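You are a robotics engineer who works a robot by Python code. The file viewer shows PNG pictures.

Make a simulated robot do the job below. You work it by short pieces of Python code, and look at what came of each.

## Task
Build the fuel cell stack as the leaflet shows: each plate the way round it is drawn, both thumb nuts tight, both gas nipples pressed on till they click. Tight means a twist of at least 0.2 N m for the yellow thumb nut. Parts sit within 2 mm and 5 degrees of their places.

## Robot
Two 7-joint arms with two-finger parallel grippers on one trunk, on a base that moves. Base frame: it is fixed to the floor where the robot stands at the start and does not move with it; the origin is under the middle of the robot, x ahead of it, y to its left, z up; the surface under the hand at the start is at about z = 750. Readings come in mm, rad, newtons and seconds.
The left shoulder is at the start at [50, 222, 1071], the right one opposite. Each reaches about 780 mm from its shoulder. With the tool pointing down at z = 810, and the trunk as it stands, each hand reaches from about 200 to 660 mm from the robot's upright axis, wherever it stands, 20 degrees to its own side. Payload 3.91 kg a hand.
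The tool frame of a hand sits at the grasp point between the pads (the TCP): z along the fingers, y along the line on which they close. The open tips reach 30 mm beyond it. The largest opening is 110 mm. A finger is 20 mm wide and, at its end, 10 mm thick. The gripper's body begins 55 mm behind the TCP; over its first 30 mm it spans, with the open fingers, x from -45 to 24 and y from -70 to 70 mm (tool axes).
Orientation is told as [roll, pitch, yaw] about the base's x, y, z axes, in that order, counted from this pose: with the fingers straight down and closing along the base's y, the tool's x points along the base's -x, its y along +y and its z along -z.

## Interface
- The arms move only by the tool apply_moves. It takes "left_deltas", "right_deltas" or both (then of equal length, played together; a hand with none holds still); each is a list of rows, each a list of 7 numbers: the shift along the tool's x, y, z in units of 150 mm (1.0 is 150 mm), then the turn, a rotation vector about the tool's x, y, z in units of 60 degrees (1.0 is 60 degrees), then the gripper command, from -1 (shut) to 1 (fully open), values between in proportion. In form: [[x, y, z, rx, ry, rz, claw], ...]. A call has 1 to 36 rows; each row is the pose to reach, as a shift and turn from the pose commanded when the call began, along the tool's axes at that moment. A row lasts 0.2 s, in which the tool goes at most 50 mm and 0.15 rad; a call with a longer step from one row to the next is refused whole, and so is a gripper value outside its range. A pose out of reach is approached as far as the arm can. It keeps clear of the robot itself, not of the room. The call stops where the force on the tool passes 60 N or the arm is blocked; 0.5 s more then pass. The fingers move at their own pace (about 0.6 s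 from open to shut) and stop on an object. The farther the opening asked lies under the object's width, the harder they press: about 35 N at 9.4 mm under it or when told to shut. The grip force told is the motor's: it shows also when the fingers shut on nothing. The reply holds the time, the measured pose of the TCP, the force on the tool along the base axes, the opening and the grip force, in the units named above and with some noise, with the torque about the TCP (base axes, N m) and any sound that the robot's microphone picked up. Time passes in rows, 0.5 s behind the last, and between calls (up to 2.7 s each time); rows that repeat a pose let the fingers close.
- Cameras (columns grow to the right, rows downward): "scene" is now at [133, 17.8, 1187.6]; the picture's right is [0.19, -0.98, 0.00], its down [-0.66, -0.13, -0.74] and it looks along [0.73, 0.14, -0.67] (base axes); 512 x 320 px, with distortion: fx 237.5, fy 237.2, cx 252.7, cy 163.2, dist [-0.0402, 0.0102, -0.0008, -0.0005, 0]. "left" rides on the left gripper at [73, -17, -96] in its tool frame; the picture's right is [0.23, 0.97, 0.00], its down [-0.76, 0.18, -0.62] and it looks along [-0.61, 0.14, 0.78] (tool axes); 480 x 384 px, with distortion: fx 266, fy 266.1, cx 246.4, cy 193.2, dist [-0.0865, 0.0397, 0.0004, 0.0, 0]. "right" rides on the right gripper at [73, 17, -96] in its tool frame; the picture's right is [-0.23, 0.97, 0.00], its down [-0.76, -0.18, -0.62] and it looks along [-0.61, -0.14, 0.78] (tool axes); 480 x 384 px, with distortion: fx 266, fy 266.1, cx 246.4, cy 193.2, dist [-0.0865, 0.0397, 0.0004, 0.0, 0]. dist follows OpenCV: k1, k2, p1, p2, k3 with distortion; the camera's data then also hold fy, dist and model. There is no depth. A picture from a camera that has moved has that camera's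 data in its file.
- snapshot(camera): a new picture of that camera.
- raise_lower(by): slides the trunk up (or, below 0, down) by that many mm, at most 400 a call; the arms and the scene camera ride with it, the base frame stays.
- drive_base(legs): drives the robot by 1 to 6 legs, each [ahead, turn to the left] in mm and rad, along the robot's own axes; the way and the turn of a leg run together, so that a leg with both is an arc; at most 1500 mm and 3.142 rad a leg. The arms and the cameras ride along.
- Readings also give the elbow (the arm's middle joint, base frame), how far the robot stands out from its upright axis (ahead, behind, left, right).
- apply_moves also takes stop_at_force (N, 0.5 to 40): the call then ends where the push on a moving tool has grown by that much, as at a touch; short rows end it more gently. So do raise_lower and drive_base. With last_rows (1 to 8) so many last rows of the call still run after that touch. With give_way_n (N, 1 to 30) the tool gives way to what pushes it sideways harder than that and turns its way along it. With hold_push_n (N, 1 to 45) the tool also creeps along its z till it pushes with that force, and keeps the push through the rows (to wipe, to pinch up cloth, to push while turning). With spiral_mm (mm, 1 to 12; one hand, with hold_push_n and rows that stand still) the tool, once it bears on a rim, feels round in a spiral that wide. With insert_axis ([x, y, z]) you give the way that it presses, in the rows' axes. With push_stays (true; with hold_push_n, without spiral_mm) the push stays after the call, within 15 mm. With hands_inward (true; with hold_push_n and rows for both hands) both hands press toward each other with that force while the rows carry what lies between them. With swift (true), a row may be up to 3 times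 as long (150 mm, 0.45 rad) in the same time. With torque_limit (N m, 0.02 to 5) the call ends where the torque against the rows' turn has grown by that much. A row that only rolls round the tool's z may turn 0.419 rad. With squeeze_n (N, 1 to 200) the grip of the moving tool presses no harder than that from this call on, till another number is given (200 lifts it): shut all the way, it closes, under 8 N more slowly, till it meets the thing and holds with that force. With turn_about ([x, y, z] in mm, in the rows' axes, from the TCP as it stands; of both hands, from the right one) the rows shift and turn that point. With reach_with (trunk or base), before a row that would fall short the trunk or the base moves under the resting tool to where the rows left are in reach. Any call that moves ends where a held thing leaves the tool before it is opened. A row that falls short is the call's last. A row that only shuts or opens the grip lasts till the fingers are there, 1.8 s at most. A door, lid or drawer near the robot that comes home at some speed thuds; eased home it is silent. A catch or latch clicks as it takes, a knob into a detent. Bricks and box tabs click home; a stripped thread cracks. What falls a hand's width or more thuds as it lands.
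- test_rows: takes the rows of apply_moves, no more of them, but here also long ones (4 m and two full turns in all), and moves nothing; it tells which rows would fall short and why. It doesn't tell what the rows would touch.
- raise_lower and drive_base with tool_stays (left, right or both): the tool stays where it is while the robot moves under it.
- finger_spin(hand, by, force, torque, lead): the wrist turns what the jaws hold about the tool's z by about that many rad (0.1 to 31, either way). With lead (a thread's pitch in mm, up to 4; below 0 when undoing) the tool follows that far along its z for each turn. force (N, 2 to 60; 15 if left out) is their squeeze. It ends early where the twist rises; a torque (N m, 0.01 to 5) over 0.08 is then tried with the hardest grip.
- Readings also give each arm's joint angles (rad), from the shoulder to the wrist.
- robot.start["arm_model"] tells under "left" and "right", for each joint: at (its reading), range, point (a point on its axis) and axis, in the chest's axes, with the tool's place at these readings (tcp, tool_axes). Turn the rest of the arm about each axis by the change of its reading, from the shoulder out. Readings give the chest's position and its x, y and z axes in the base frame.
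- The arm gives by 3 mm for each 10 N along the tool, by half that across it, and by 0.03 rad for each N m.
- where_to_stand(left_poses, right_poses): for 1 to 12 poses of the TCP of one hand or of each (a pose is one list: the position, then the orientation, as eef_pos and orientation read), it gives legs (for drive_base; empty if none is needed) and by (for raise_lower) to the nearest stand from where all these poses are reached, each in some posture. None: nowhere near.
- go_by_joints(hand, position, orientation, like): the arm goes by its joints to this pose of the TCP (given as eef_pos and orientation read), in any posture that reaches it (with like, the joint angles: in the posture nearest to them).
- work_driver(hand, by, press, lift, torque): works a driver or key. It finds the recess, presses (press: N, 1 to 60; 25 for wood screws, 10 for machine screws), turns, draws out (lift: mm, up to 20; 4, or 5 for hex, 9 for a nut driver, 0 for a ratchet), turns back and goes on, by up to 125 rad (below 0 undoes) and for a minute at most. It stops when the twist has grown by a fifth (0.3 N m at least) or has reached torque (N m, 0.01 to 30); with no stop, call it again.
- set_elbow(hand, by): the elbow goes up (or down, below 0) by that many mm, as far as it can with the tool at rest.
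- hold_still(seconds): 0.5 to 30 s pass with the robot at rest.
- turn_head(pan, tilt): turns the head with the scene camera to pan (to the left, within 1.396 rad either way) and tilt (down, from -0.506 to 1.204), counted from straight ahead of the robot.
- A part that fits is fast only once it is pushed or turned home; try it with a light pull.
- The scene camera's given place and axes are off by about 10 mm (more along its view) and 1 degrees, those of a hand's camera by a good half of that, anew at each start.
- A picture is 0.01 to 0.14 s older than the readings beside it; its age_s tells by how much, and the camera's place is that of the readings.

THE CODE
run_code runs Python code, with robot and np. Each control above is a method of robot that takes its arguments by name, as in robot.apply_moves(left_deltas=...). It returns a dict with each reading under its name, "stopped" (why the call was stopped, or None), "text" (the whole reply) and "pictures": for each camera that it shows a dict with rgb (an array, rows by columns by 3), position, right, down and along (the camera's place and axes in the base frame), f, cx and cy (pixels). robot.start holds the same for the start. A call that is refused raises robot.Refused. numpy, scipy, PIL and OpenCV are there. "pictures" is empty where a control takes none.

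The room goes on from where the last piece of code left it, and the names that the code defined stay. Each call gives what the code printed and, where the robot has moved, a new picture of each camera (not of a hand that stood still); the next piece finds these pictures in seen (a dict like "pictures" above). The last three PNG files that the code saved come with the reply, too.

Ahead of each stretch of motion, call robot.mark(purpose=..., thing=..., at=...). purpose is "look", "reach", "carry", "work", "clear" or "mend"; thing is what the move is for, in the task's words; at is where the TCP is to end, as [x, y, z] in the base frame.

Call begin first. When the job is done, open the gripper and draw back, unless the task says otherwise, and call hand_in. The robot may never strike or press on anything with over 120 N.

Request:
begin()

```text
The code runs in /workdir/runs/start0.
time: 0.0
left_eef_pos: [351.3, 199.0, 1077.1]
left_orientation: [-0.001, 0.0, 0.001]
left_ft_force: [0.7, 0.5, 0.2]
left_torque: [0.01, 0.01, -0.01]
left_width: 110.0
left_gripper_force: 0.1
left_joint angles: [1.859, 0.86, -1.218, 1.96, 1.997, -2.007, 1.23]
left_elbow: [245.1, 438.3, 1137.7]
right_eef_pos: [461.7, -63.4, 1074.1]
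right_orientation: [-0.002, -0.001, 0.0]
right_ft_force: [0.7, 0.6, 0.6]
right_torque: [0.01, 0.03, -0.02]
right_width: 109.9
right_gripper_force: 0.0
right_joint angles: [1.815, 0.3, -1.274, 1.356, -1.405, 1.976, -2.016]
right_elbow: [328.8, -287.7, 1144.1]
trunk travel left (down, up): [-313.0, 169.0]
robot x, y, heading: [-2.4, -0.9, 0.001]
stands out: [507.0, 293.0, 503.0, 362.0]
chest position: [-0.6, 0.8, 1071.1]
chest axes: [[1.0, 0.0, 0.0], [0.0, 1.0, 0.0], [0.0, 0.0, 1.0]]
head pan, tilt: [0.19, 0.735]
at 0 s; pictures: scene, right, left
```

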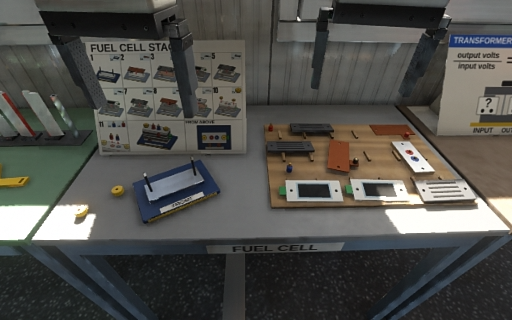

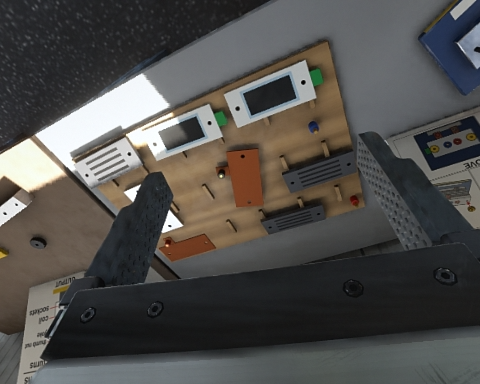

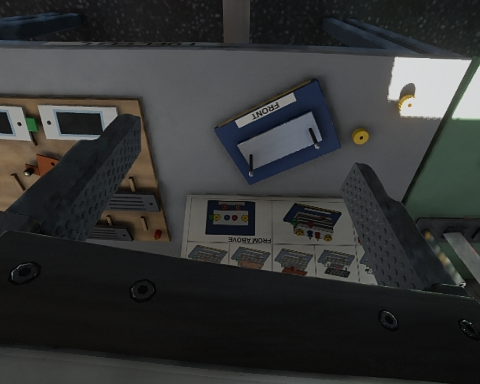

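```python
import cv2, numpy as np
from PIL import Image
print(robot.start.keys())
for k,v in robot.start['pictures'].items():
    print(k,{a:(b if a!='rgb' else b.shape) for a,b in v.items()})
print(robot.start['arm_model'])
def crop(pic,box,scale,name):
    im=pic['rgb'] if isinstance(pic,dict) else pic
    x0,y0,x1,y1=box
    c=cv2.resize(im[y0:y1,x0:x1],None,fx=scale,fy=scale,interpolation=cv2.INTER_CUBIC)
    Image.fromarray(c).save(name)
P=robot.start['pictures']
crop(P['scene'],(80,30,260,165),6,'a.png')
crop(P['scene'],(255,110,490,220),5,'b.png')
crop(P['left'],(170,60,430,290),4,'c.png')
```

```text
dict_keys(['stopped', 'text', 'time', 'left_eef_pos', 'left_orientation', 'left_ft_force', 'left_torque', 'left_width', 'left_gripper_force', 'left_joint angles', 'left_elbow', 'right_eef_pos', 'right_orientation', 'right_ft_force', 'right_torque', 'right_width', 'right_gripper_force', 'right_joint angles', 'right_elbow', 'trunk travel left (down, up)', 'robot x, y, heading', 'stands out', 'chest position', 'chest axes', 'head pan, tilt', 'pictures', 'arm_model'])
scene {'position': array([ 133. ,   17.8, 1187.6]), 'right': array([ 0.1887, -0.982 ,  0.    ]), 'down': array([-0.6588, -0.1266, -0.7416]), 'along': array([ 0.7283,  0.1399, -0.6708]), 'f': 237.5, 'cx': 252.7, 'cy': 163.2, 'fy': 237.2, 'dist': array([-0.0402,  0.0102, -0.0008, -0.0005,  0.    ]), 'model': 'radial', 'age_s': 0.038, 'rgb': (320, 512, 3)}
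right {'position': array([ 387.7,  -44.3, 1170. ]), 'right': array([2.282e-01, 9.736e-01, 6.000e-04]), 'down': array([ 0.7619, -0.1789,  0.6226]), 'along': array([ 0.6062, -0.1416, -0.7826]), 'f': 266.0, 'cx': 246.4, 'cy': 193.2, 'fy': 266.1, 'dist': array([-0.0865,  0.0397,  0.0004,  0.    ,  0.    ]), 'model': 'radial', 'age_s': 0.023, 'rgb': (384, 480, 3)}
left {'position': array([ 278.1,  182.5, 1172.1]), 'right': array([-2.270e-01,  9.739e-01,  5.000e-04]), 'down': array([0.7611, 0.1771, 0.624 ]), 'along': array([ 0.6075,  0.142 , -0.7815]), 'f': 266.0, 'cx': 246.4, 'cy': 193.2, 'fy': 266.1, 'dist': array([-0.0865,  0.0397,  0.0004,  0.    ,  0.    ]), 'model': 'radial', 'age_s': 0.032, 'rgb': (384, 480, 3)}
{'left': {'at': [1.8586, 0.86045, -1.21754, 1.95983, 1.99613, -2.00783, 1.23011], 'range': [[-1.15192, 2.96706], [-0.40143, 2.56563], [-2.56563, 2.56563], [0.03491, 2.51327], [-2.86234, 2.86234], [-2.00713, 2.00713], [-3.00197, 3.00197]], 'point': [[50.0, 157.8, 0.0], [50.0, 222.2, 0.0], [105.8, 289.9, 16.5], [247.8, 435.6, 65.8], [291.7, 366.3, 112.3], [351.0, 199.2, 195.2], [351.0, 199.1, 140.2]], 'axis': [[0.0, -1.0, 0.0], [-0.2839, 0.0, 0.9589], [-0.6253, -0.7581, -0.1851], [0.5178, -0.2256, -0.8252], [-0.3031, 0.8537, -0.4235], [-0.9424, -0.3345, 0.0001], [0.0, 0.0003, 1.0]], 'slides': [False, False, False, False, False, False, False], 'tcp': [351.0, 199.1, 5.2], 'tool_axes': [[-1.0, -0.0005, 0.0], [-0.0005, 1.0, -0.0003], [0.0, -0.0003, -1.0]]}, 'right': {'at': [1.81584, 0.3002, -1.27357, 1.3556, -1.40534, 1.97589, -2.0162], 'range': [[-1.15192, 2.96706], [-0.40143, 2.56563], [-2.56563, 2.56563], [0.03491, 2.51327], [-2.86234, 2.86234], [-2.00713, 2.00713], [-3.00197, 3.00197]], 'point': [[50.0, -157.8, 0.0], [50.0, -222.2, 0.0], [132.7, -248.6, 20.7], [329.9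, -292.0, 76.0], [383.6, -225.2, 115.3], [461.3, -62.8, 192.5], [461.3, -62.8, 137.5]], 'axis': [[0.0, -1.0, 0.0], [0.2425, 0.0, -0.9701], [0.9268, -0.2957, 0.2317], [-0.3159, -0.2798, 0.9066], [0.3964, 0.8292, 0.394], [-0.9023, 0.4312, 0.0003], [-0.0003, 0.0001, -1.0]], 'slides': [False, False, False, False, False, False, False], 'tcp': [461.2, -62.8, 2.5], 'tool_axes': [[-1.0, 0.0005, 0.0003], [0.0005, 1.0, 0.0001], [-0.0003, 0.0001, -1.0]]}}
at 0 s; pictures: a.png, b.png, c.png
```

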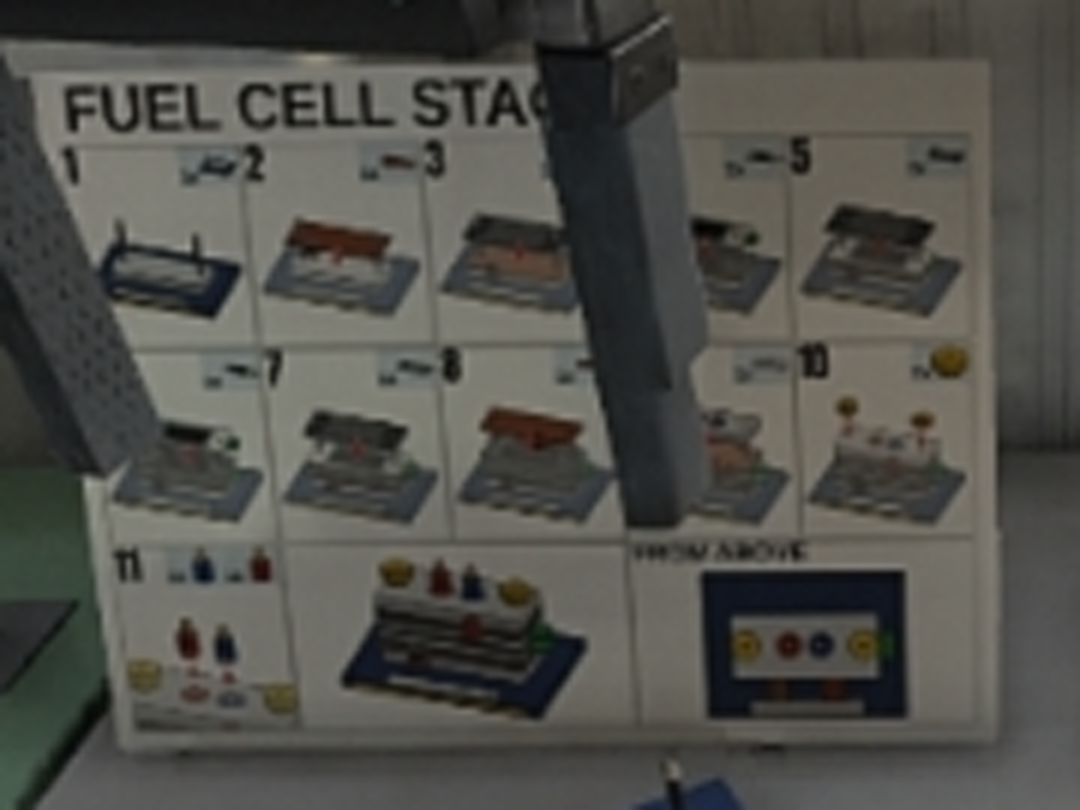

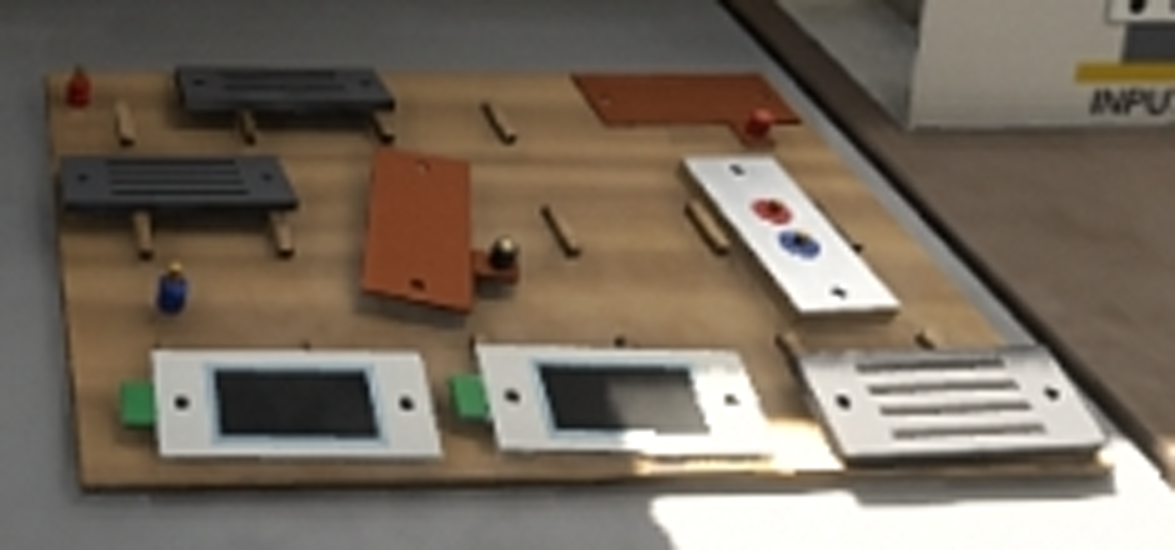

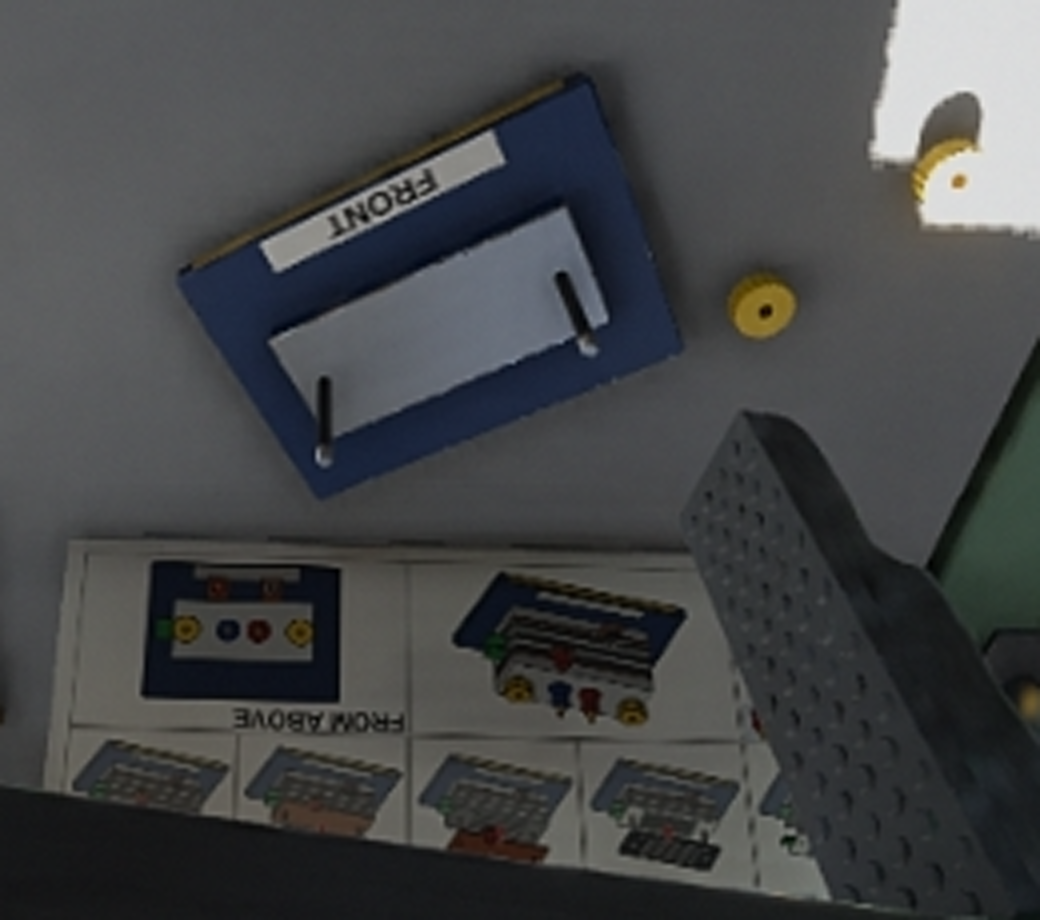

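```python
from scipy.spatial.transform import Rotation as Rot
def snap(cam,n=1):
    ims=[]
    for i in range(n):
        r=robot.snapshot(camera=cam)
        p=r['pictures'][cam]; ims.append(p['rgb'].astype(np.float32))
    p=dict(p); p['rgb']=np.clip(np.mean(ims,0)+.5,0,255).astype(np.uint8); p['rgbf']=np.mean(ims,0)
    return p
def Kof(p): return np.array([[p['f'],0,p['cx']],[0,p.get('fy',p['f']),p['cy']],[0,0,1.]])
def Rof(p): return np.stack([p['right'],p['down'],p['along']],1)
def ray(p,uv):
    uv=np.array(uv,float).reshape(-1,1,2)
    n=cv2.undistortPoints(uv,Kof(p),np.array(p['dist'],float)).reshape(-1,2)
    d=np.c_[n,np.ones(len(n))]@Rof(p).T
    return d/np.linalg.norm(d,axis=1,keepdims=True)
def onz(p,uv,z):
    d=ray(p,uv); t=(z-p['position'][2])/d[:,2]
    return np.squeeze(p['position']+d*t[:,None])
def proj(p,X):
    X=np.array(X,float).reshape(-1,3)
    c=(X-p['position'])@Rof(p)
    uv,_=cv2.projectPoints(c,np.zeros(3),np.zeros(3),Kof(p),np.array(p['dist'],float))
    return np.squeeze(uv)
def tri(obs):
    A=np.zeros((3,3));b=np.zeros(3)
    for p,uv in obs:
        d=ray(p,uv)[0];M=np.eye(3)-np.outer(d,d);A+=M;b+=M@p['position']
    X=np.linalg.solve(A,b)
    res=[np.linalg.norm(np.cross(X-p['position'],ray(p,uv)[0])) for p,uv in obs]
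    return X,res
def crop(pic,box,scale,name,gain=1.0,gamma=1.0,grid=0,rot=False):
    im=pic.get('rgbf',pic['rgb']) if isinstance(pic,dict) else pic
    x0,y0,x1,y1=box
    c=cv2.resize(im[y0:y1,x0:x1].astype(np.float32),None,fx=scale,fy=scale,interpolation=cv2.INTER_CUBIC)
    c=(np.clip(c*gain/255,0,1)**gamma*255).astype(np.uint8)
    c=np.ascontiguousarray(c)
    if grid:
        for x in range((x0//grid+1)*grid,x1,grid):
            X=int((x-x0+.5)*scale);cv2.line(c,(X,0),(X,8),(255,255,0),1);cv2.putText(c,str(x),(X-12,20),0,.4,(255,255,0),1)
        for y in range((y0//grid+1)*grid,y1,grid):
            Y=int((y-y0+.5)*scale);cv2.line(c,(0,Y),(8,Y),(255,255,0),1);cv2.putText(c,str(y),(10,Y+4),0,.4,(255,255,0),1)
    if rot:c=c[::-1,::-1]
    Image.fromarray(c).save(name)
r=robot.snapshot(camera='scene');print(r['text'])
S0=snap('scene',12);L0=snap('left',12);R0=snap('right',12)
r=robot.snapshot(camera='scene');print(r['text'])
crop(S0,(80,30,260,165),7,'a.png',gain=1.7)
crop(R0,(60,30,380,280),4,'b.png',gain=1.2,grid=20)
crop(L0,(170,60,430,290),5,'c.png',gain=1.7,grid=20)
```

```text
taken
taken
at 0 s; pictures: a.png, b.png, c.png
```

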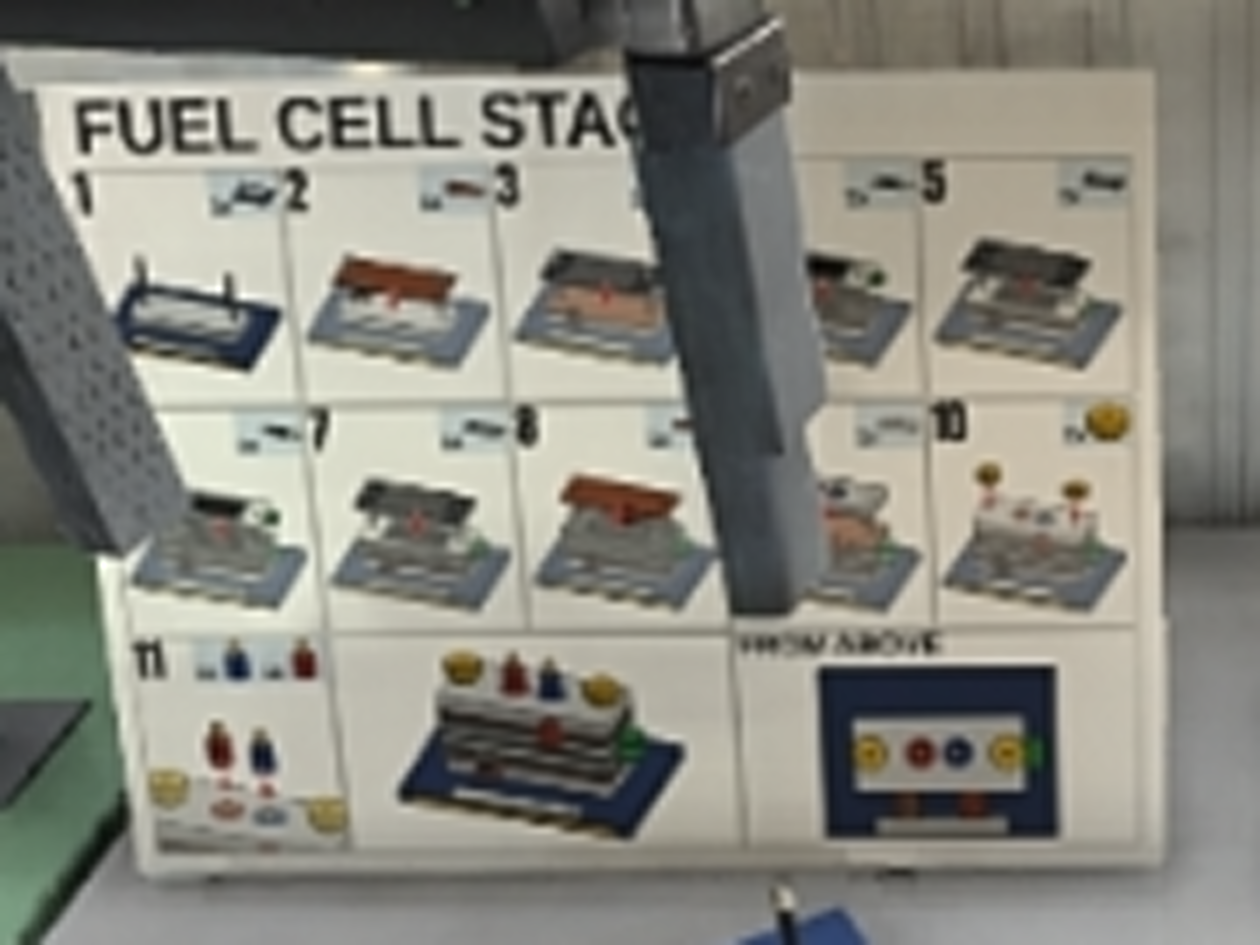

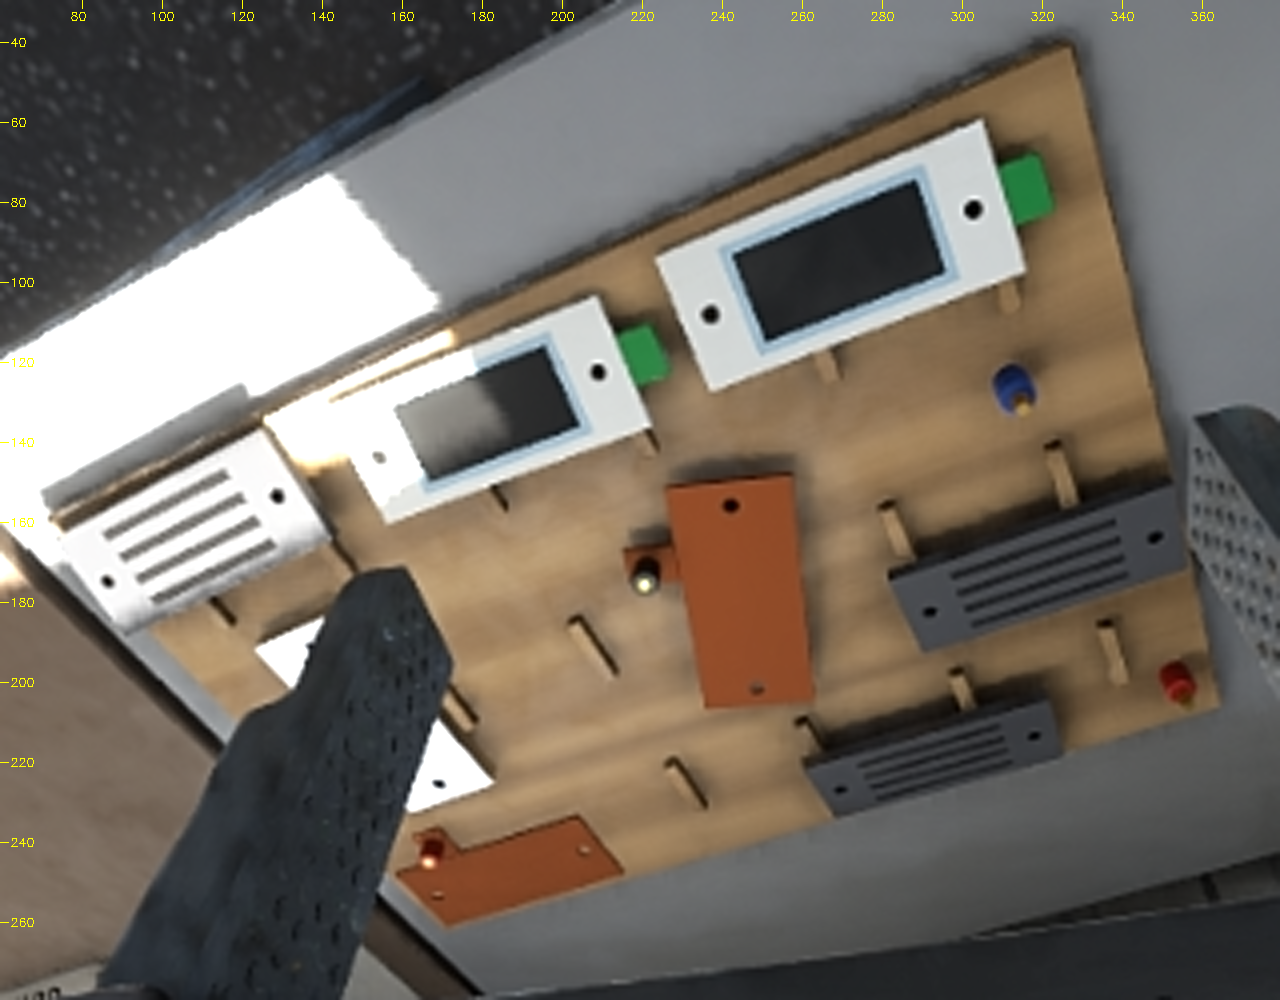

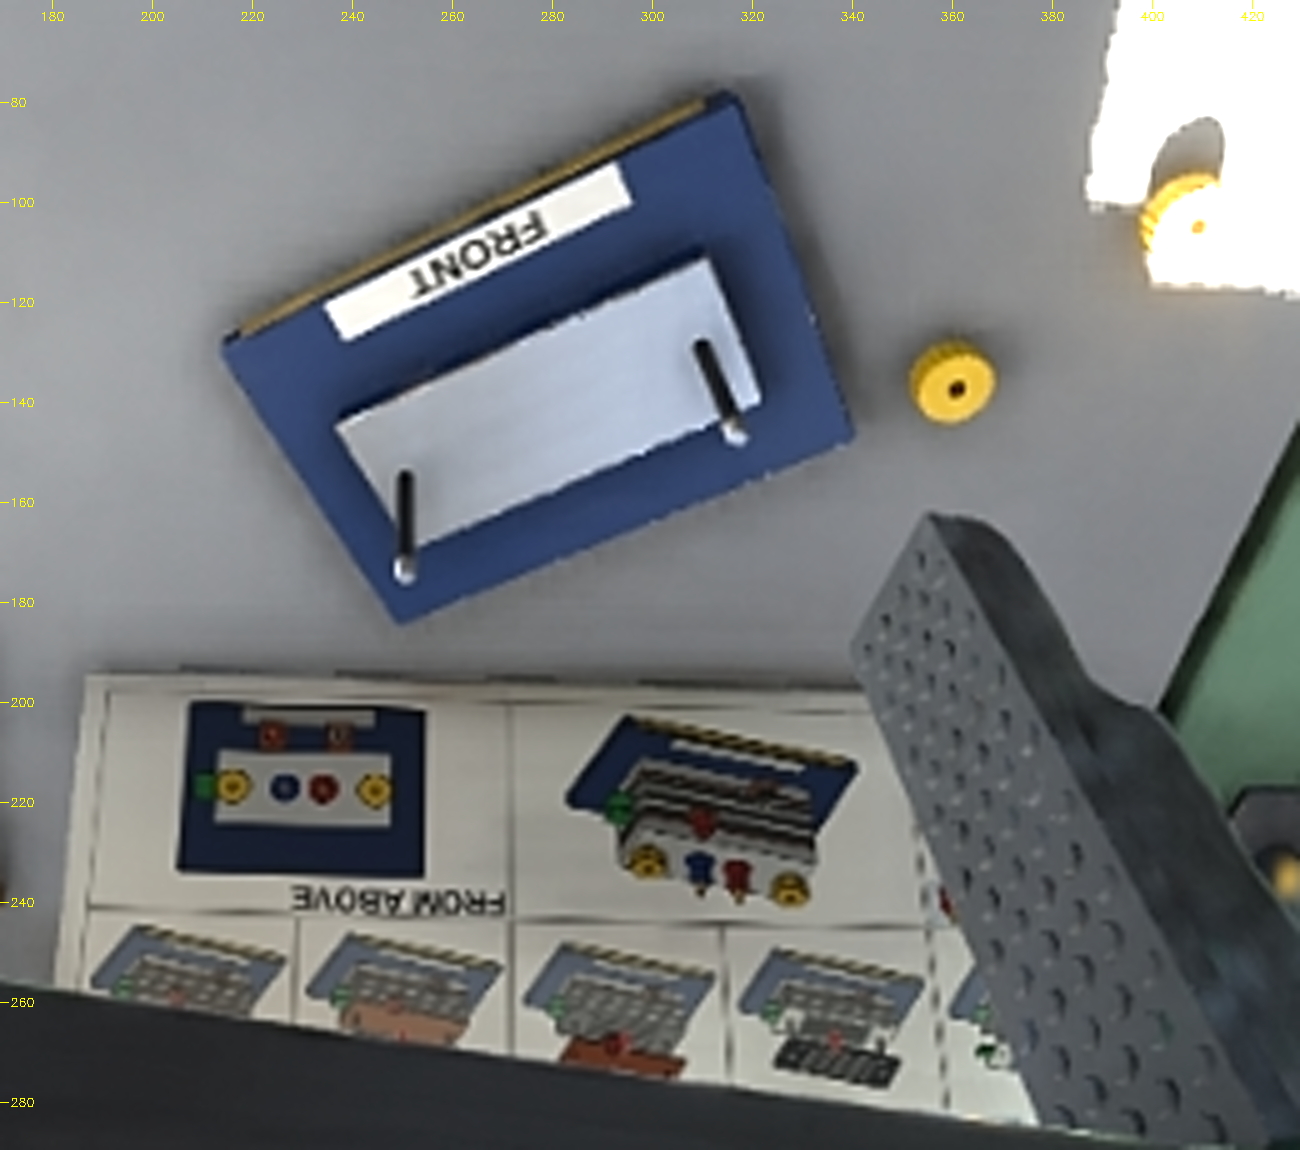

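```python
crop(S0,(60,145,230,230),8,'a.png',gain=1.3,grid=10)
crop(S0,(255,110,490,220),6,'b.png',gain=1.2,grid=10)
crop(L0,(0,80,200,260),6,'c.png',gain=1.5,grid=10)
```

```text
at 0 s; pictures: a.png, b.png, c.png
```

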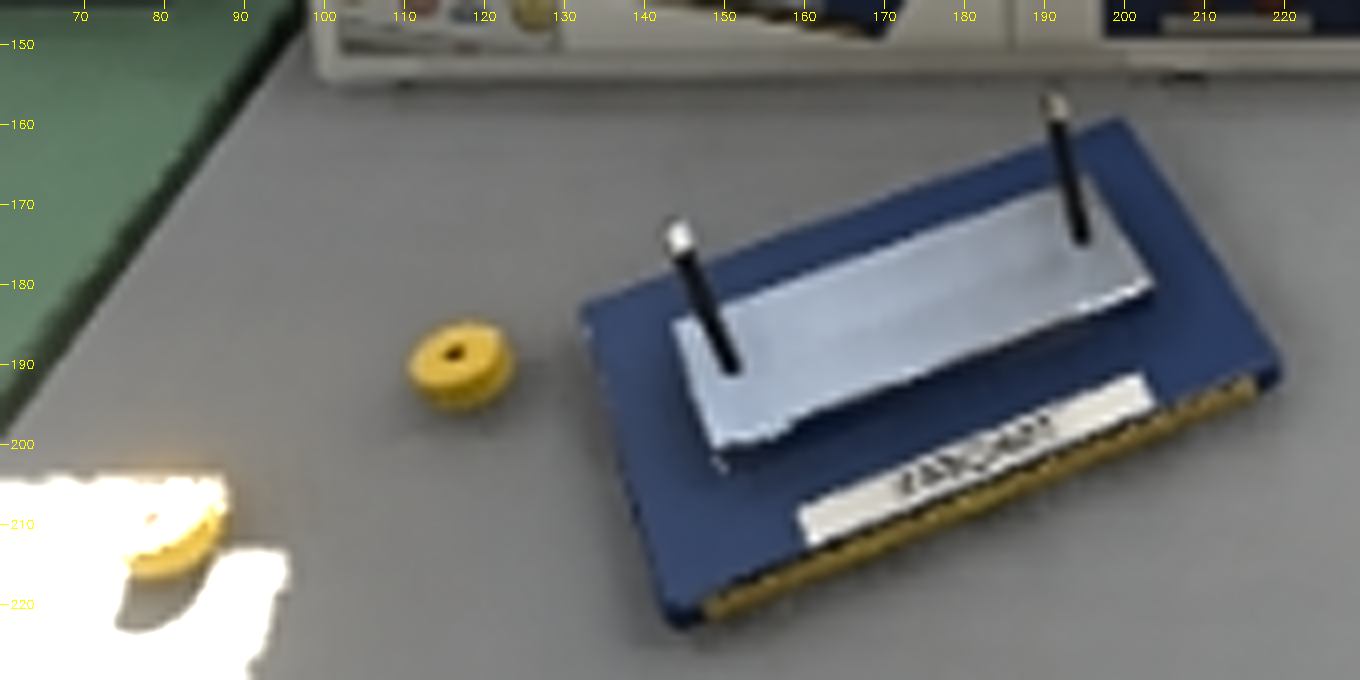

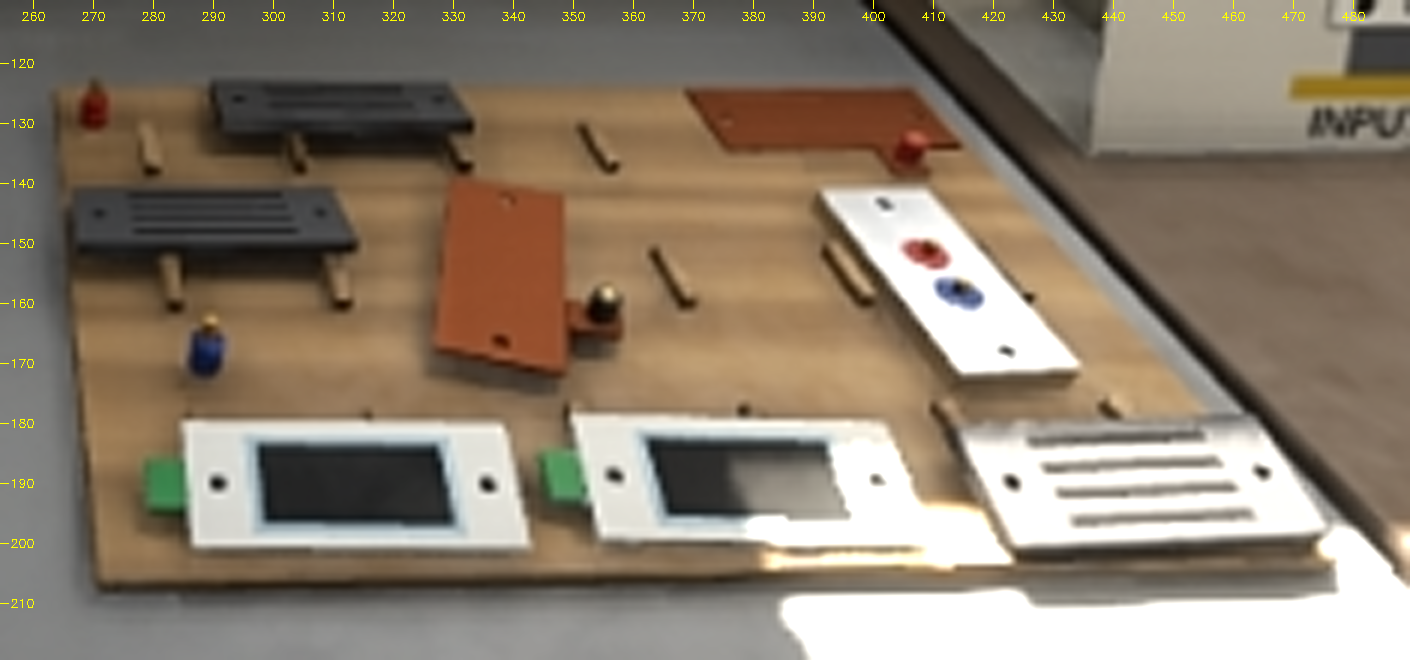

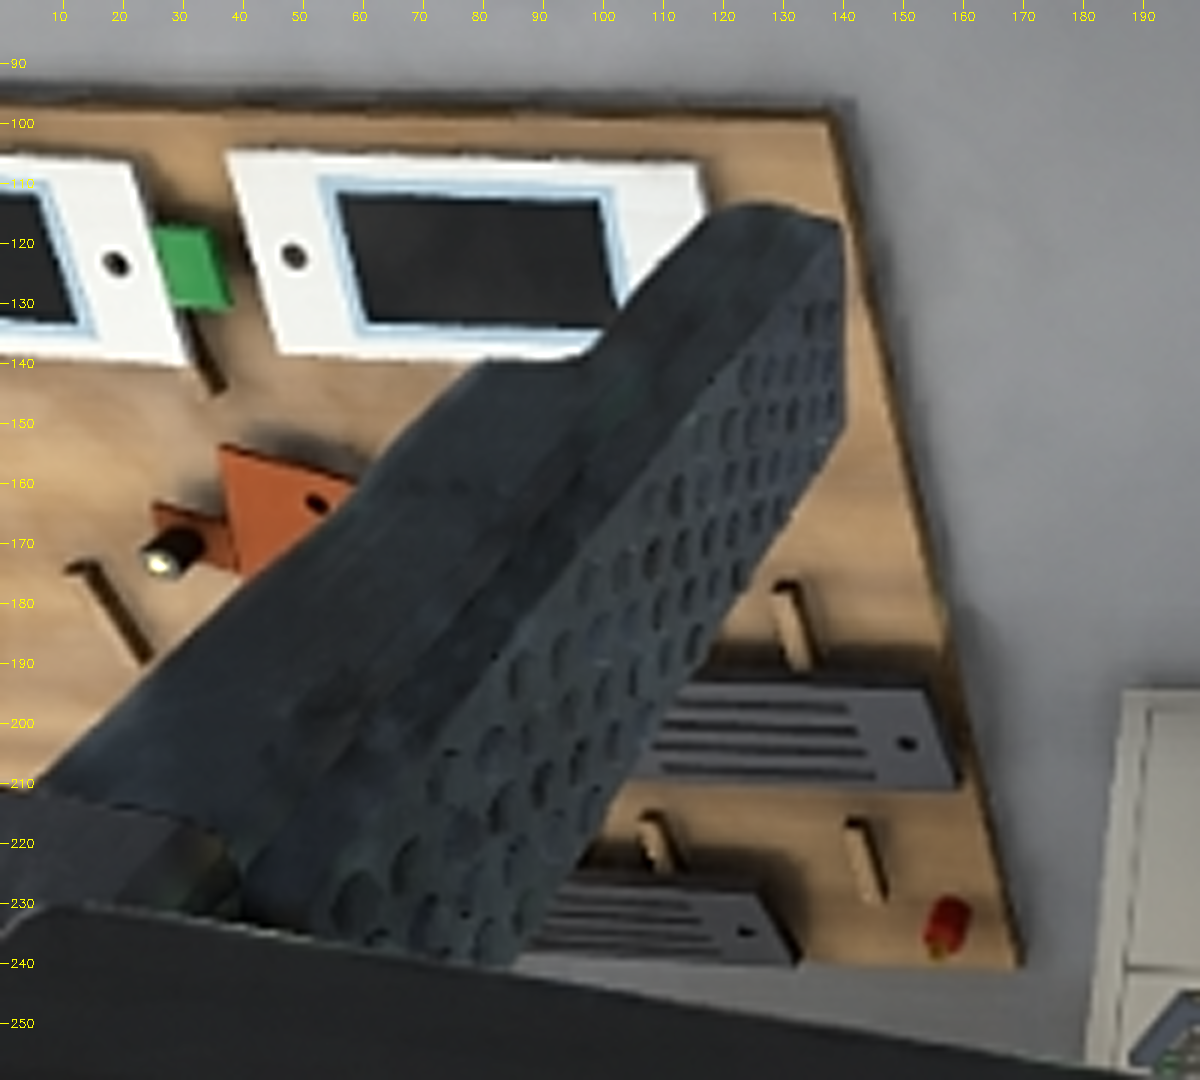

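```python
def px(box,scale,X,Y): return (box[0]+X/scale-.5, box[1]+Y/scale-.5)
sa=lambda X,Y:(S0,px((60,145),8,X,Y)); sb=lambda X,Y:(S0,px((255,110),6,X,Y))
lc=lambda X,Y:(L0,px((0,80),6,X,Y)); ld=lambda X,Y:(L0,px((170,60),5,X,Y)); rb=lambda X,Y:(R0,px((60,30),4,X,Y))
OBS={
'rodL_base':[sa(732,370),ld(702,345)],'rodR_base':[sa(1081,240),ld(405,476)],
'rodL_tip':[sa(677,226),ld(738,440)],'rodR_tip':[sa(1054,96),ld(405,578)],
'endBL':[sa(671,322),ld(761,402)],'endFL':[sa(716,449),ld(709,257)],'endFR':[sa(1155,284),ld(335,425)],
'baseBL':[sa(578,307),ld(856,437)],'baseBR':[sa(1122,116),ld(400,626)],
'nut1':[sa(455,353),ld(957,388)],'nut2':[sa(152,518),ld(1198,226)],
'mea1L':[sb(218,483),rb(973,209)],'mea1R':[sb(488,484),rb(711,314),lc(294,256)],
'mea2L':[sb(614,475),rb(598,372),lc(116,263)],'mea2R':[sb(877,479),rb(379,457)],
'fp3L':[sb(1012,482),rb(277,496)],'fp3R':[sb(1262,472),rb(107,581)],
'fp1L':[sb(99,213),rb(1155,538),lc(907,743)],'fp1R':[sb(320,213),rb(930,611)],
'fp2L':[sb(238,99),rb(1034,736),lc(745,931)],'fp2R':[sb(439,100),rb(840,790)],
'cuBnear':[sb(501,341),rb(731,505),lc(316,503)],'cuBfar':[sb(507,198),rb(757,688)],
'cuRL':[sb(726,121),rb(584,851)],
'topfar':[sb(884,204),rb(439,784)],
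'trayFL':[sb(95,582),rb(1072,45),lc(830,120)],'trayBL':[sb(54,89),rb(1220,707),lc(1020,968)],
'bluetip':[sb(210,318),rb(1022,408)],'redtip':[sb(95,82),rb(1187,702),lc(937,953)],
}
np.set_printoptions(precision=2,suppress=True,linewidth=150)
T={}
for k,o in OBS.items():
    X,res=tri(o);T[k]=X;print(k,X,np.round(res,1))
for a,b in [('rodL_base','rodR_base'),('mea1L','mea1R'),('mea2L','mea2R'),('fp1L','fp1R'),('fp3L','fp3R'),('cuBnear','cuBfar'),('endBL','endFL'),('endFL','endFR')]:
    print(a,b,np.linalg.norm(T[a]-T[b]))
```

```text
rodL_base [437.12 319.13 777.15] [6.1 6.1]
rodR_base [507.26 238.95 775.6 ] [5.4 5.4]
rodL_tip [442.34 321.76 829.5 ] [6.1 6.1]
rodR_tip [513.12 239.96 828.56] [5.2 5.2]
endBL [451.13 345.9  777.34] [5.6 5.6]
endFL [409.45 309.98 776.97] [6.9 6.9]
endFR [494.81 211.3  773.86] [5.9 5.9]
baseBL [461.68 388.85 764.01] [6.2 6.2]
baseBR [582.7  255.82 758.46] [5.2 5.2]
nut1 [433.86 411.25 769.04] [6.4 6.4]
nut2 [363.15 458.42 769.72] [6.5 6.5]
mea1L [510.62   5.11 773.89] [5.5 5.5]
mea1R [524.68 -96.98 772.78] [6.1 7.2 6.7]
mea2L [ 536.91 -145.76  774.01] [5.8 6.9 6.6]
mea2R [ 554.71 -246.88  776.03] [5.4 5.4]
fp3L [ 561.26 -298.27  776.84] [5.5 5.5]
fp3R [ 582.63 -397.83  778.14] [5.4 5.4]
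fp1L [667.95  71.63 771.07] [4.4 5.4 6.7]
fp1R [683.39 -31.59 778.64] [3.6 3.6]
fp2L [775.29  11.69 773.13] [3.7 4.1 5.9]
fp2R [783.74 -90.46 783.67] [2.6 2.6]
cuBnear [ 608.27 -108.43  773.64] [5.3 6.2 6.4]
cuBfar [ 709.57 -118.64  779.96] [3.7 3.7]
cuRL [ 816.02 -242.95  768.48] [2.9 2.9]
topfar [ 737.41 -296.3   779.91] [4. 4.]
trayFL [462.43  46.46 758.38] [5.6 8.5 7.8]
trayBL [794.89 111.93 754.56] [3.9 4.8 6.7]
bluetip [583.85  14.36 792.88] [4. 4.]
redtip [760.22  85.57 782.87] [4.3 4.1 7.1]
rodL_base rodR_base 106.5422535298365
mea1L mea1R 103.05617201430167
mea2L mea2R 102.70013775316197
fp1L fp1R 104.65018751485137
fp3L fp3R 101.83949406000883
cuBnear cuBfar 102.00957586385285
endBL endFL 55.02403283299636
endFL endFR 130.5095863509912
at 0 s; pictures: none, as the robot has not moved
```

```python
for uv in [(33,239),(200,239),(510,233)]: print('edge',onz(S0,uv,750))
for uv in [(5,42),(240,50),(470,59)]: print('edgeL',onz(L0,uv,750))
for uv in [(99,154),(246,153)]: print('leaflet bottom',onz(S0,uv,750))
print(tri([(S0,px((80,30),7,1163,866)),ld(88,675)]))
print(tri([(S0,px((80,30),7,1136,624)),ld(90,908)]))
print(tri([(S0,px((80,30),7,731,628)),ld(510,920)]))
for uv in [(240,106),(398,106)]: print('table back',onz(S0,uv,750))
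print('sticks',[onz(S0,sb(*q)[1],762) for q in [(173,300),(343,300),(686,298),(655,250),(152,168),(147,125),(612,163),(583,125)]])
help(robot.where_to_stand)
rp=[[475,279,800,0,0,-0.85],[475,279,870,0,0,-0.85],[825,-290,795,0,0,-1.4],[780,-40,795,0,0,-1.4],[517,-46,795,0,0,1.75],[570,-350,795,0,0,-1.4]]
print(robot.where_to_stand(right_poses=rp))
print(robot.where_to_stand(right_poses=rp,left_poses=[[434,411,790,0,0,0],[363,458,790,0,0,0],[437,319,850,0,0,0],[507,239,850,0,0,0]]))
crop(S0,(0,0,512,320),3,'a.png',gain=2.0,gamma=.8)
```

```text
edge [291.12 511.92 750.  ]
edge [361.22 171.   750.  ]
edge [ 492.81 -471.7   750.  ]
edgeL [ 413.28 -143.18  750.  ]
edgeL [350.77 190.17 750.  ]
edgeL [279.56 527.11 750.  ]
leaflet bottom [562.58 556.16 750.  ]
leaflet bottom [647.58 136.32 750.  ]
(array([642.93, 139.14, 748.44]), [np.float64(4.140158615849069), np.float64(4.140158615848902)])
(array([688.45, 158.22, 832.85]), [np.float64(4.698319902854915), np.float64(4.698319902854728)])
(array([657.83, 318.04, 832.2 ]), [np.float64(4.497069296938471), np.float64(4.497069296938524)])
table back [913.9  216.35 750.  ]
table back [1033.53 -375.69  750.  ]
sticks [array([625.55,  27.55, 762.  ]), array([640.15, -48.45, 762.  ]), array([ 671.41, -203.95,  762.  ]), array([ 705.12, -195.14,  762.  ]), array([725.07,  47.59, 762.  ]), array([762.92,  54.2 , 762.  ]), array([ 774.83, -184.14,  762.  ]), array([ 807.7 , -173.41,  762.  ])]
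Help on function call in module __main__:

call(**given)

{'stopped': None, 'text': 'legs: [[0.0, 0.464], [167.7, 0.0], [0.0, 0.059]]\nby: -100.0', 'legs': [[0.0, 0.464], [167.7, 0.0], [0.0, 0.059]], 'by': -100.0, 'pictures': {}}
{'stopped': None, 'text': 'legs: [[150.0, 0.0], [0.0, 0.524]]\nby: -200.0', 'legs': [[150.0, 0.0], [0.0, 0.524]], 'by': -200.0, 'pictures': {}}
at 0 s; pictures: scene, a.png
```

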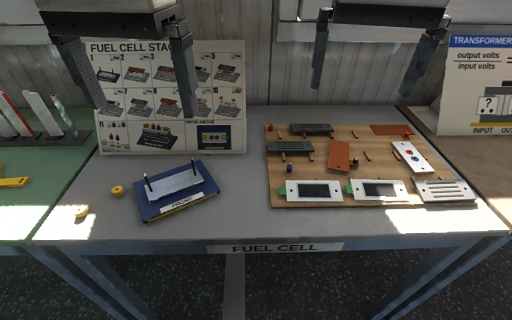

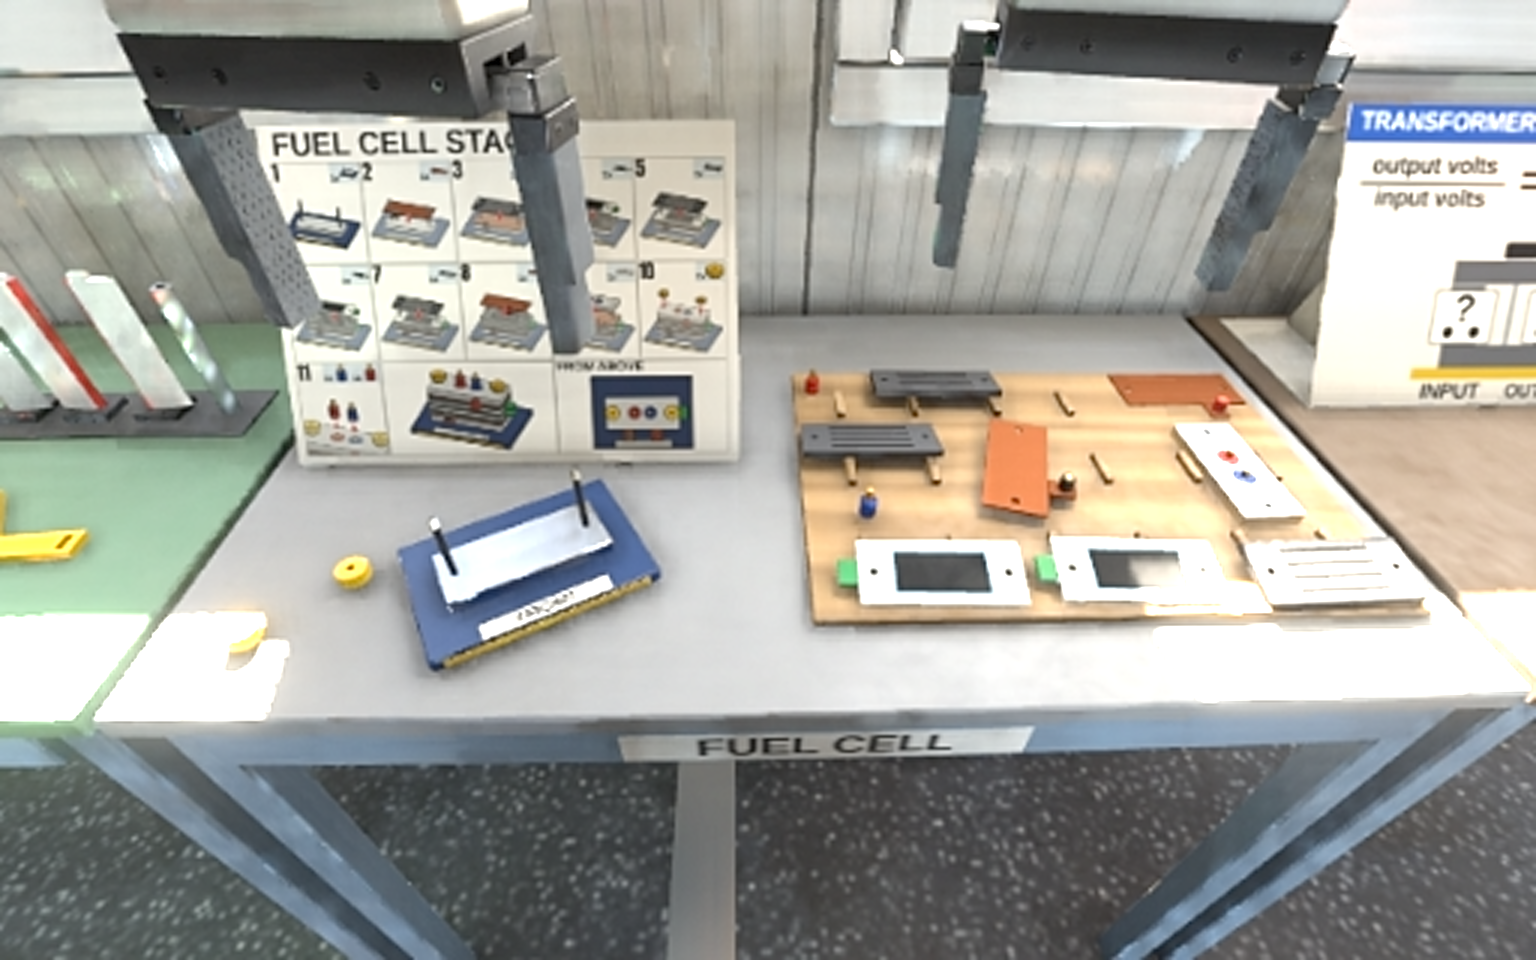

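```python
from scipy.optimize import least_squares
AM=robot.start['arm_model']
R0T=np.diag([-1.,1,-1])
def Rtool(o): return Rot.from_euler('xyz',o).as_matrix()@R0T
def ori(R): return Rot.from_matrix(R@R0T).as_euler('xyz')
def Rz(a): return Rot.from_rotvec([0,0,a]).as_matrix()
def rod(a,t):
    K=np.array([[0,-a[2],a[1]],[a[2],0,-a[0]],[-a[1],a[0],0]]);return np.eye(3)+np.sin(t)*K+(1-np.cos(t))*K@K
def fk(h,q,full=False):
    m=AM[h];R=np.eye(3);t=np.zeros(3);pts=[]
    for i in range(7):
        a=np.array(m['axis'][i]);a=a/np.linalg.norm(a);p=np.array(m['point'][i])
        pts.append(R@p+t)
        Ri=rod(a,q[i]-m['at'][i]);t=t+R@(p-Ri@p);R=R@Ri
    out=R@np.array(m['tcp'])+t,R@np.array(m['tool_axes']).T
    return (*out,pts) if full else out
for h in AM:
    p=np.array(AM[h]['point']);print(h,np.linalg.norm(p[3]-p[1]),np.linalg.norm(p[5]-p[3]))
    for q4 in [0.035,.2,.4,.6,.8,1.0]:
        q=np.array(AM[h]['at']);q[3]=q4;_,_,pt=fk(h,q,True);print(q4,np.linalg.norm(pt[5]-pt[1]),end='; ')
    print()
pts={'stack':(475,279,800),'stackhi':(475,279,880),'cuB':(659,-113,795),'fp1':(676,20,795),'fp2':(780,-40,795),'fp3':(572,-348,795),'mea1':(517,-46,795),'mea2':(546,-196,795),'cuR':(825,-293,795),'top':(690,-305,795),'blue':(584,14,795),'red':(760,86,795),'nut1':(434,411,785),'nut2':(363,458,785),'rodL':(437,319,850),'rodR':(507,239,850)}
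for st in [(150,0,.524,971),(170,40,.4,971),(170,40,.5,971),(150,75,.524,971),(180,50,.55,971),(150,30,.6,971)]:
    print(st,'edge dist',381-st[0]*.981-st[1]*.194)
    for h,s in (('right',-1),('left',1)):
        sh=np.array([st[0],st[1],st[3]])+Rz(st[2])@[50,222*s,0]
        print('  ',h,{k:int(np.linalg.norm(np.array(v)+[0,0,190]-sh)) for k,v in pts.items()})
```

```text
left 298.3186886535941 288.58198141949197
0.035 586.1470515821203; 0.2 586.6038250190825; 0.4 581.8110170886716; 0.6 571.2066069734926; 0.8 554.8966453551541; 1.0 533.044256639937; 
right 298.3153532756904 288.74010805567
0.035 586.3068445486191; 0.2 586.7552503831986; 0.4 581.9508758630279; 0.6 571.3334467720051; 0.8 555.0091408264356; 1.0 533.1412205575278; 
(150, 0, 0.524, 971) edge dist 233.85
   right {'stack': 478, 'stackhi': 487, 'cuB': 359, 'fp1': 416, 'fp2': 492, 'fp3': 323, 'mea1': 245, 'mea2': 243, 'cuR': 535, 'top': 409, 'blue': 333, 'red': 521, 'nut1': 592, 'nut2': 627, 'rodL': 508, 'rodR': 459}
   left {'stack': 398, 'stackhi': 409, 'cuB': 664, 'fp1': 625, 'fp2': 743, 'fp3': 748, 'mea1': 508, 'mea2': 621, 'cuR': 901, 'top': 801, 'blue': 541, 'red': 690, 'nut1': 401, 'nut2': 369, 'rodL': 375, 'rodR': 430}
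(170, 40, 0.4, 971) edge dist 206.47
   right {'stack': 458, 'stackhi': 468, 'cuB': 358, 'fp1': 408, 'fp2': 489, 'fp3': 337, 'mea1': 236, 'mea2': 249, 'cuR': 543, 'top': 419, 'blue': 323, 'red': 512, 'nut1': 571, 'nut2': 606, 'rodL': 488, 'rodR': 440}
   left {'stack': 346, 'stackhi': 359, 'cuB': 650, 'fp1': 598, 'fp2': 718, 'fp3': 755, 'mea1': 496, 'mea2': 620, 'cuR': 891, 'top': 798, 'blue': 518, 'red': 655, 'nut1': 338, 'nut2': 303, 'rodL': 319, 'rodR': 384}
(170, 40, 0.5, 971) edge dist 206.47
   right {'stack': 438, 'stackhi': 449, 'cuB': 339, 'fp1': 386, 'fp2': 468, 'fp3': 332, 'mea1': 214, 'mea2': 235, 'cuR': 530, 'top': 408, 'blue': 301, 'red': 490, 'nut1': 553, 'nut2': 590, 'rodL': 469, 'rodR': 420}
   left {'stack': 368, 'stackhi': 381, 'cuB': 665, 'fp1': 616, 'fp2': 736, 'fp3': 764, 'mea1': 510, 'mea2': 631, 'cuR': 905, 'top': 810, 'blue': 535, 'red': 675, 'nut1': 360, 'nut2': 324, 'rodL': 342, 'rodR': 405}
(150, 75, 0.524, 971) edge dist 219.29999999999998
   right {'stack': 408, 'stackhi': 420, 'cuB': 355, 'fp1': 388, 'fp2': 478, 'fp3': 370, 'mea1': 218, 'mea2': 263, 'cuR': 558, 'top': 440, 'blue': 299, 'red': 489, 'nut1': 519, 'nut2': 553, 'rodL': 437, 'rodR': 394}
   left {'stack': 393, 'stackhi': 405, 'cuB': 705, 'fp1': 653, 'fp2': 772, 'fp3': 806, 'mea1': 551, 'mea2': 673, 'cuR': 945, 'top': 852, 'blue': 573, 'red': 708, 'nut1': 371, 'nut2': 326, 'rodL': 362, 'rodR': 433}
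(180, 50, 0.55, 971) edge dist 194.72000000000003
   right {'stack': 415, 'stackhi': 426, 'cuB': 320, 'fp1': 362, 'fp2': 447, 'fp3': 331, 'mea1': 191, 'mea2': 223, 'cuR': 518, 'top': 400, 'blue': 276, 'red': 466, 'nut1': 532, 'nut2': 571, 'rodL': 448, 'rodR': 396}
   left {'stack': 369, 'stackhi': 381, 'cuB': 669, 'fp1': 620, 'fp2': 739, 'fp3': 770, 'mea1': 515, 'mea2': 637, 'cuR': 910, 'top': 816, 'blue': 539, 'red': 677, 'nut1': 358, 'nut2': 320, 'rodL': 341, 'rodR': 407}
(150, 30, 0.6, 971) edge dist 228.03
   right {'stack': 434, 'stackhi': 445, 'cuB': 342, 'fp1': 387, 'fp2': 471, 'fp3': 339, 'mea1': 215, 'mea2': 240, 'cuR': 535, 'top': 414, 'blue': 301, 'red': 491, 'nut1': 548, 'nut2': 584, 'rodL': 465, 'rodR': 416}
   left {'stack': 411, 'stackhi': 422, 'cuB': 691, 'fp1': 649, 'fp2': 767, 'fp3': 777, 'mea1': 535, 'mea2': 649, 'cuR': 928, 'top': 829, 'blue': 565, 'red': 711, 'nut1': 405, 'nut2': 367, 'rodL': 385, 'rodR': 446}
at 0 s; pictures: none, as the robot has not moved
```

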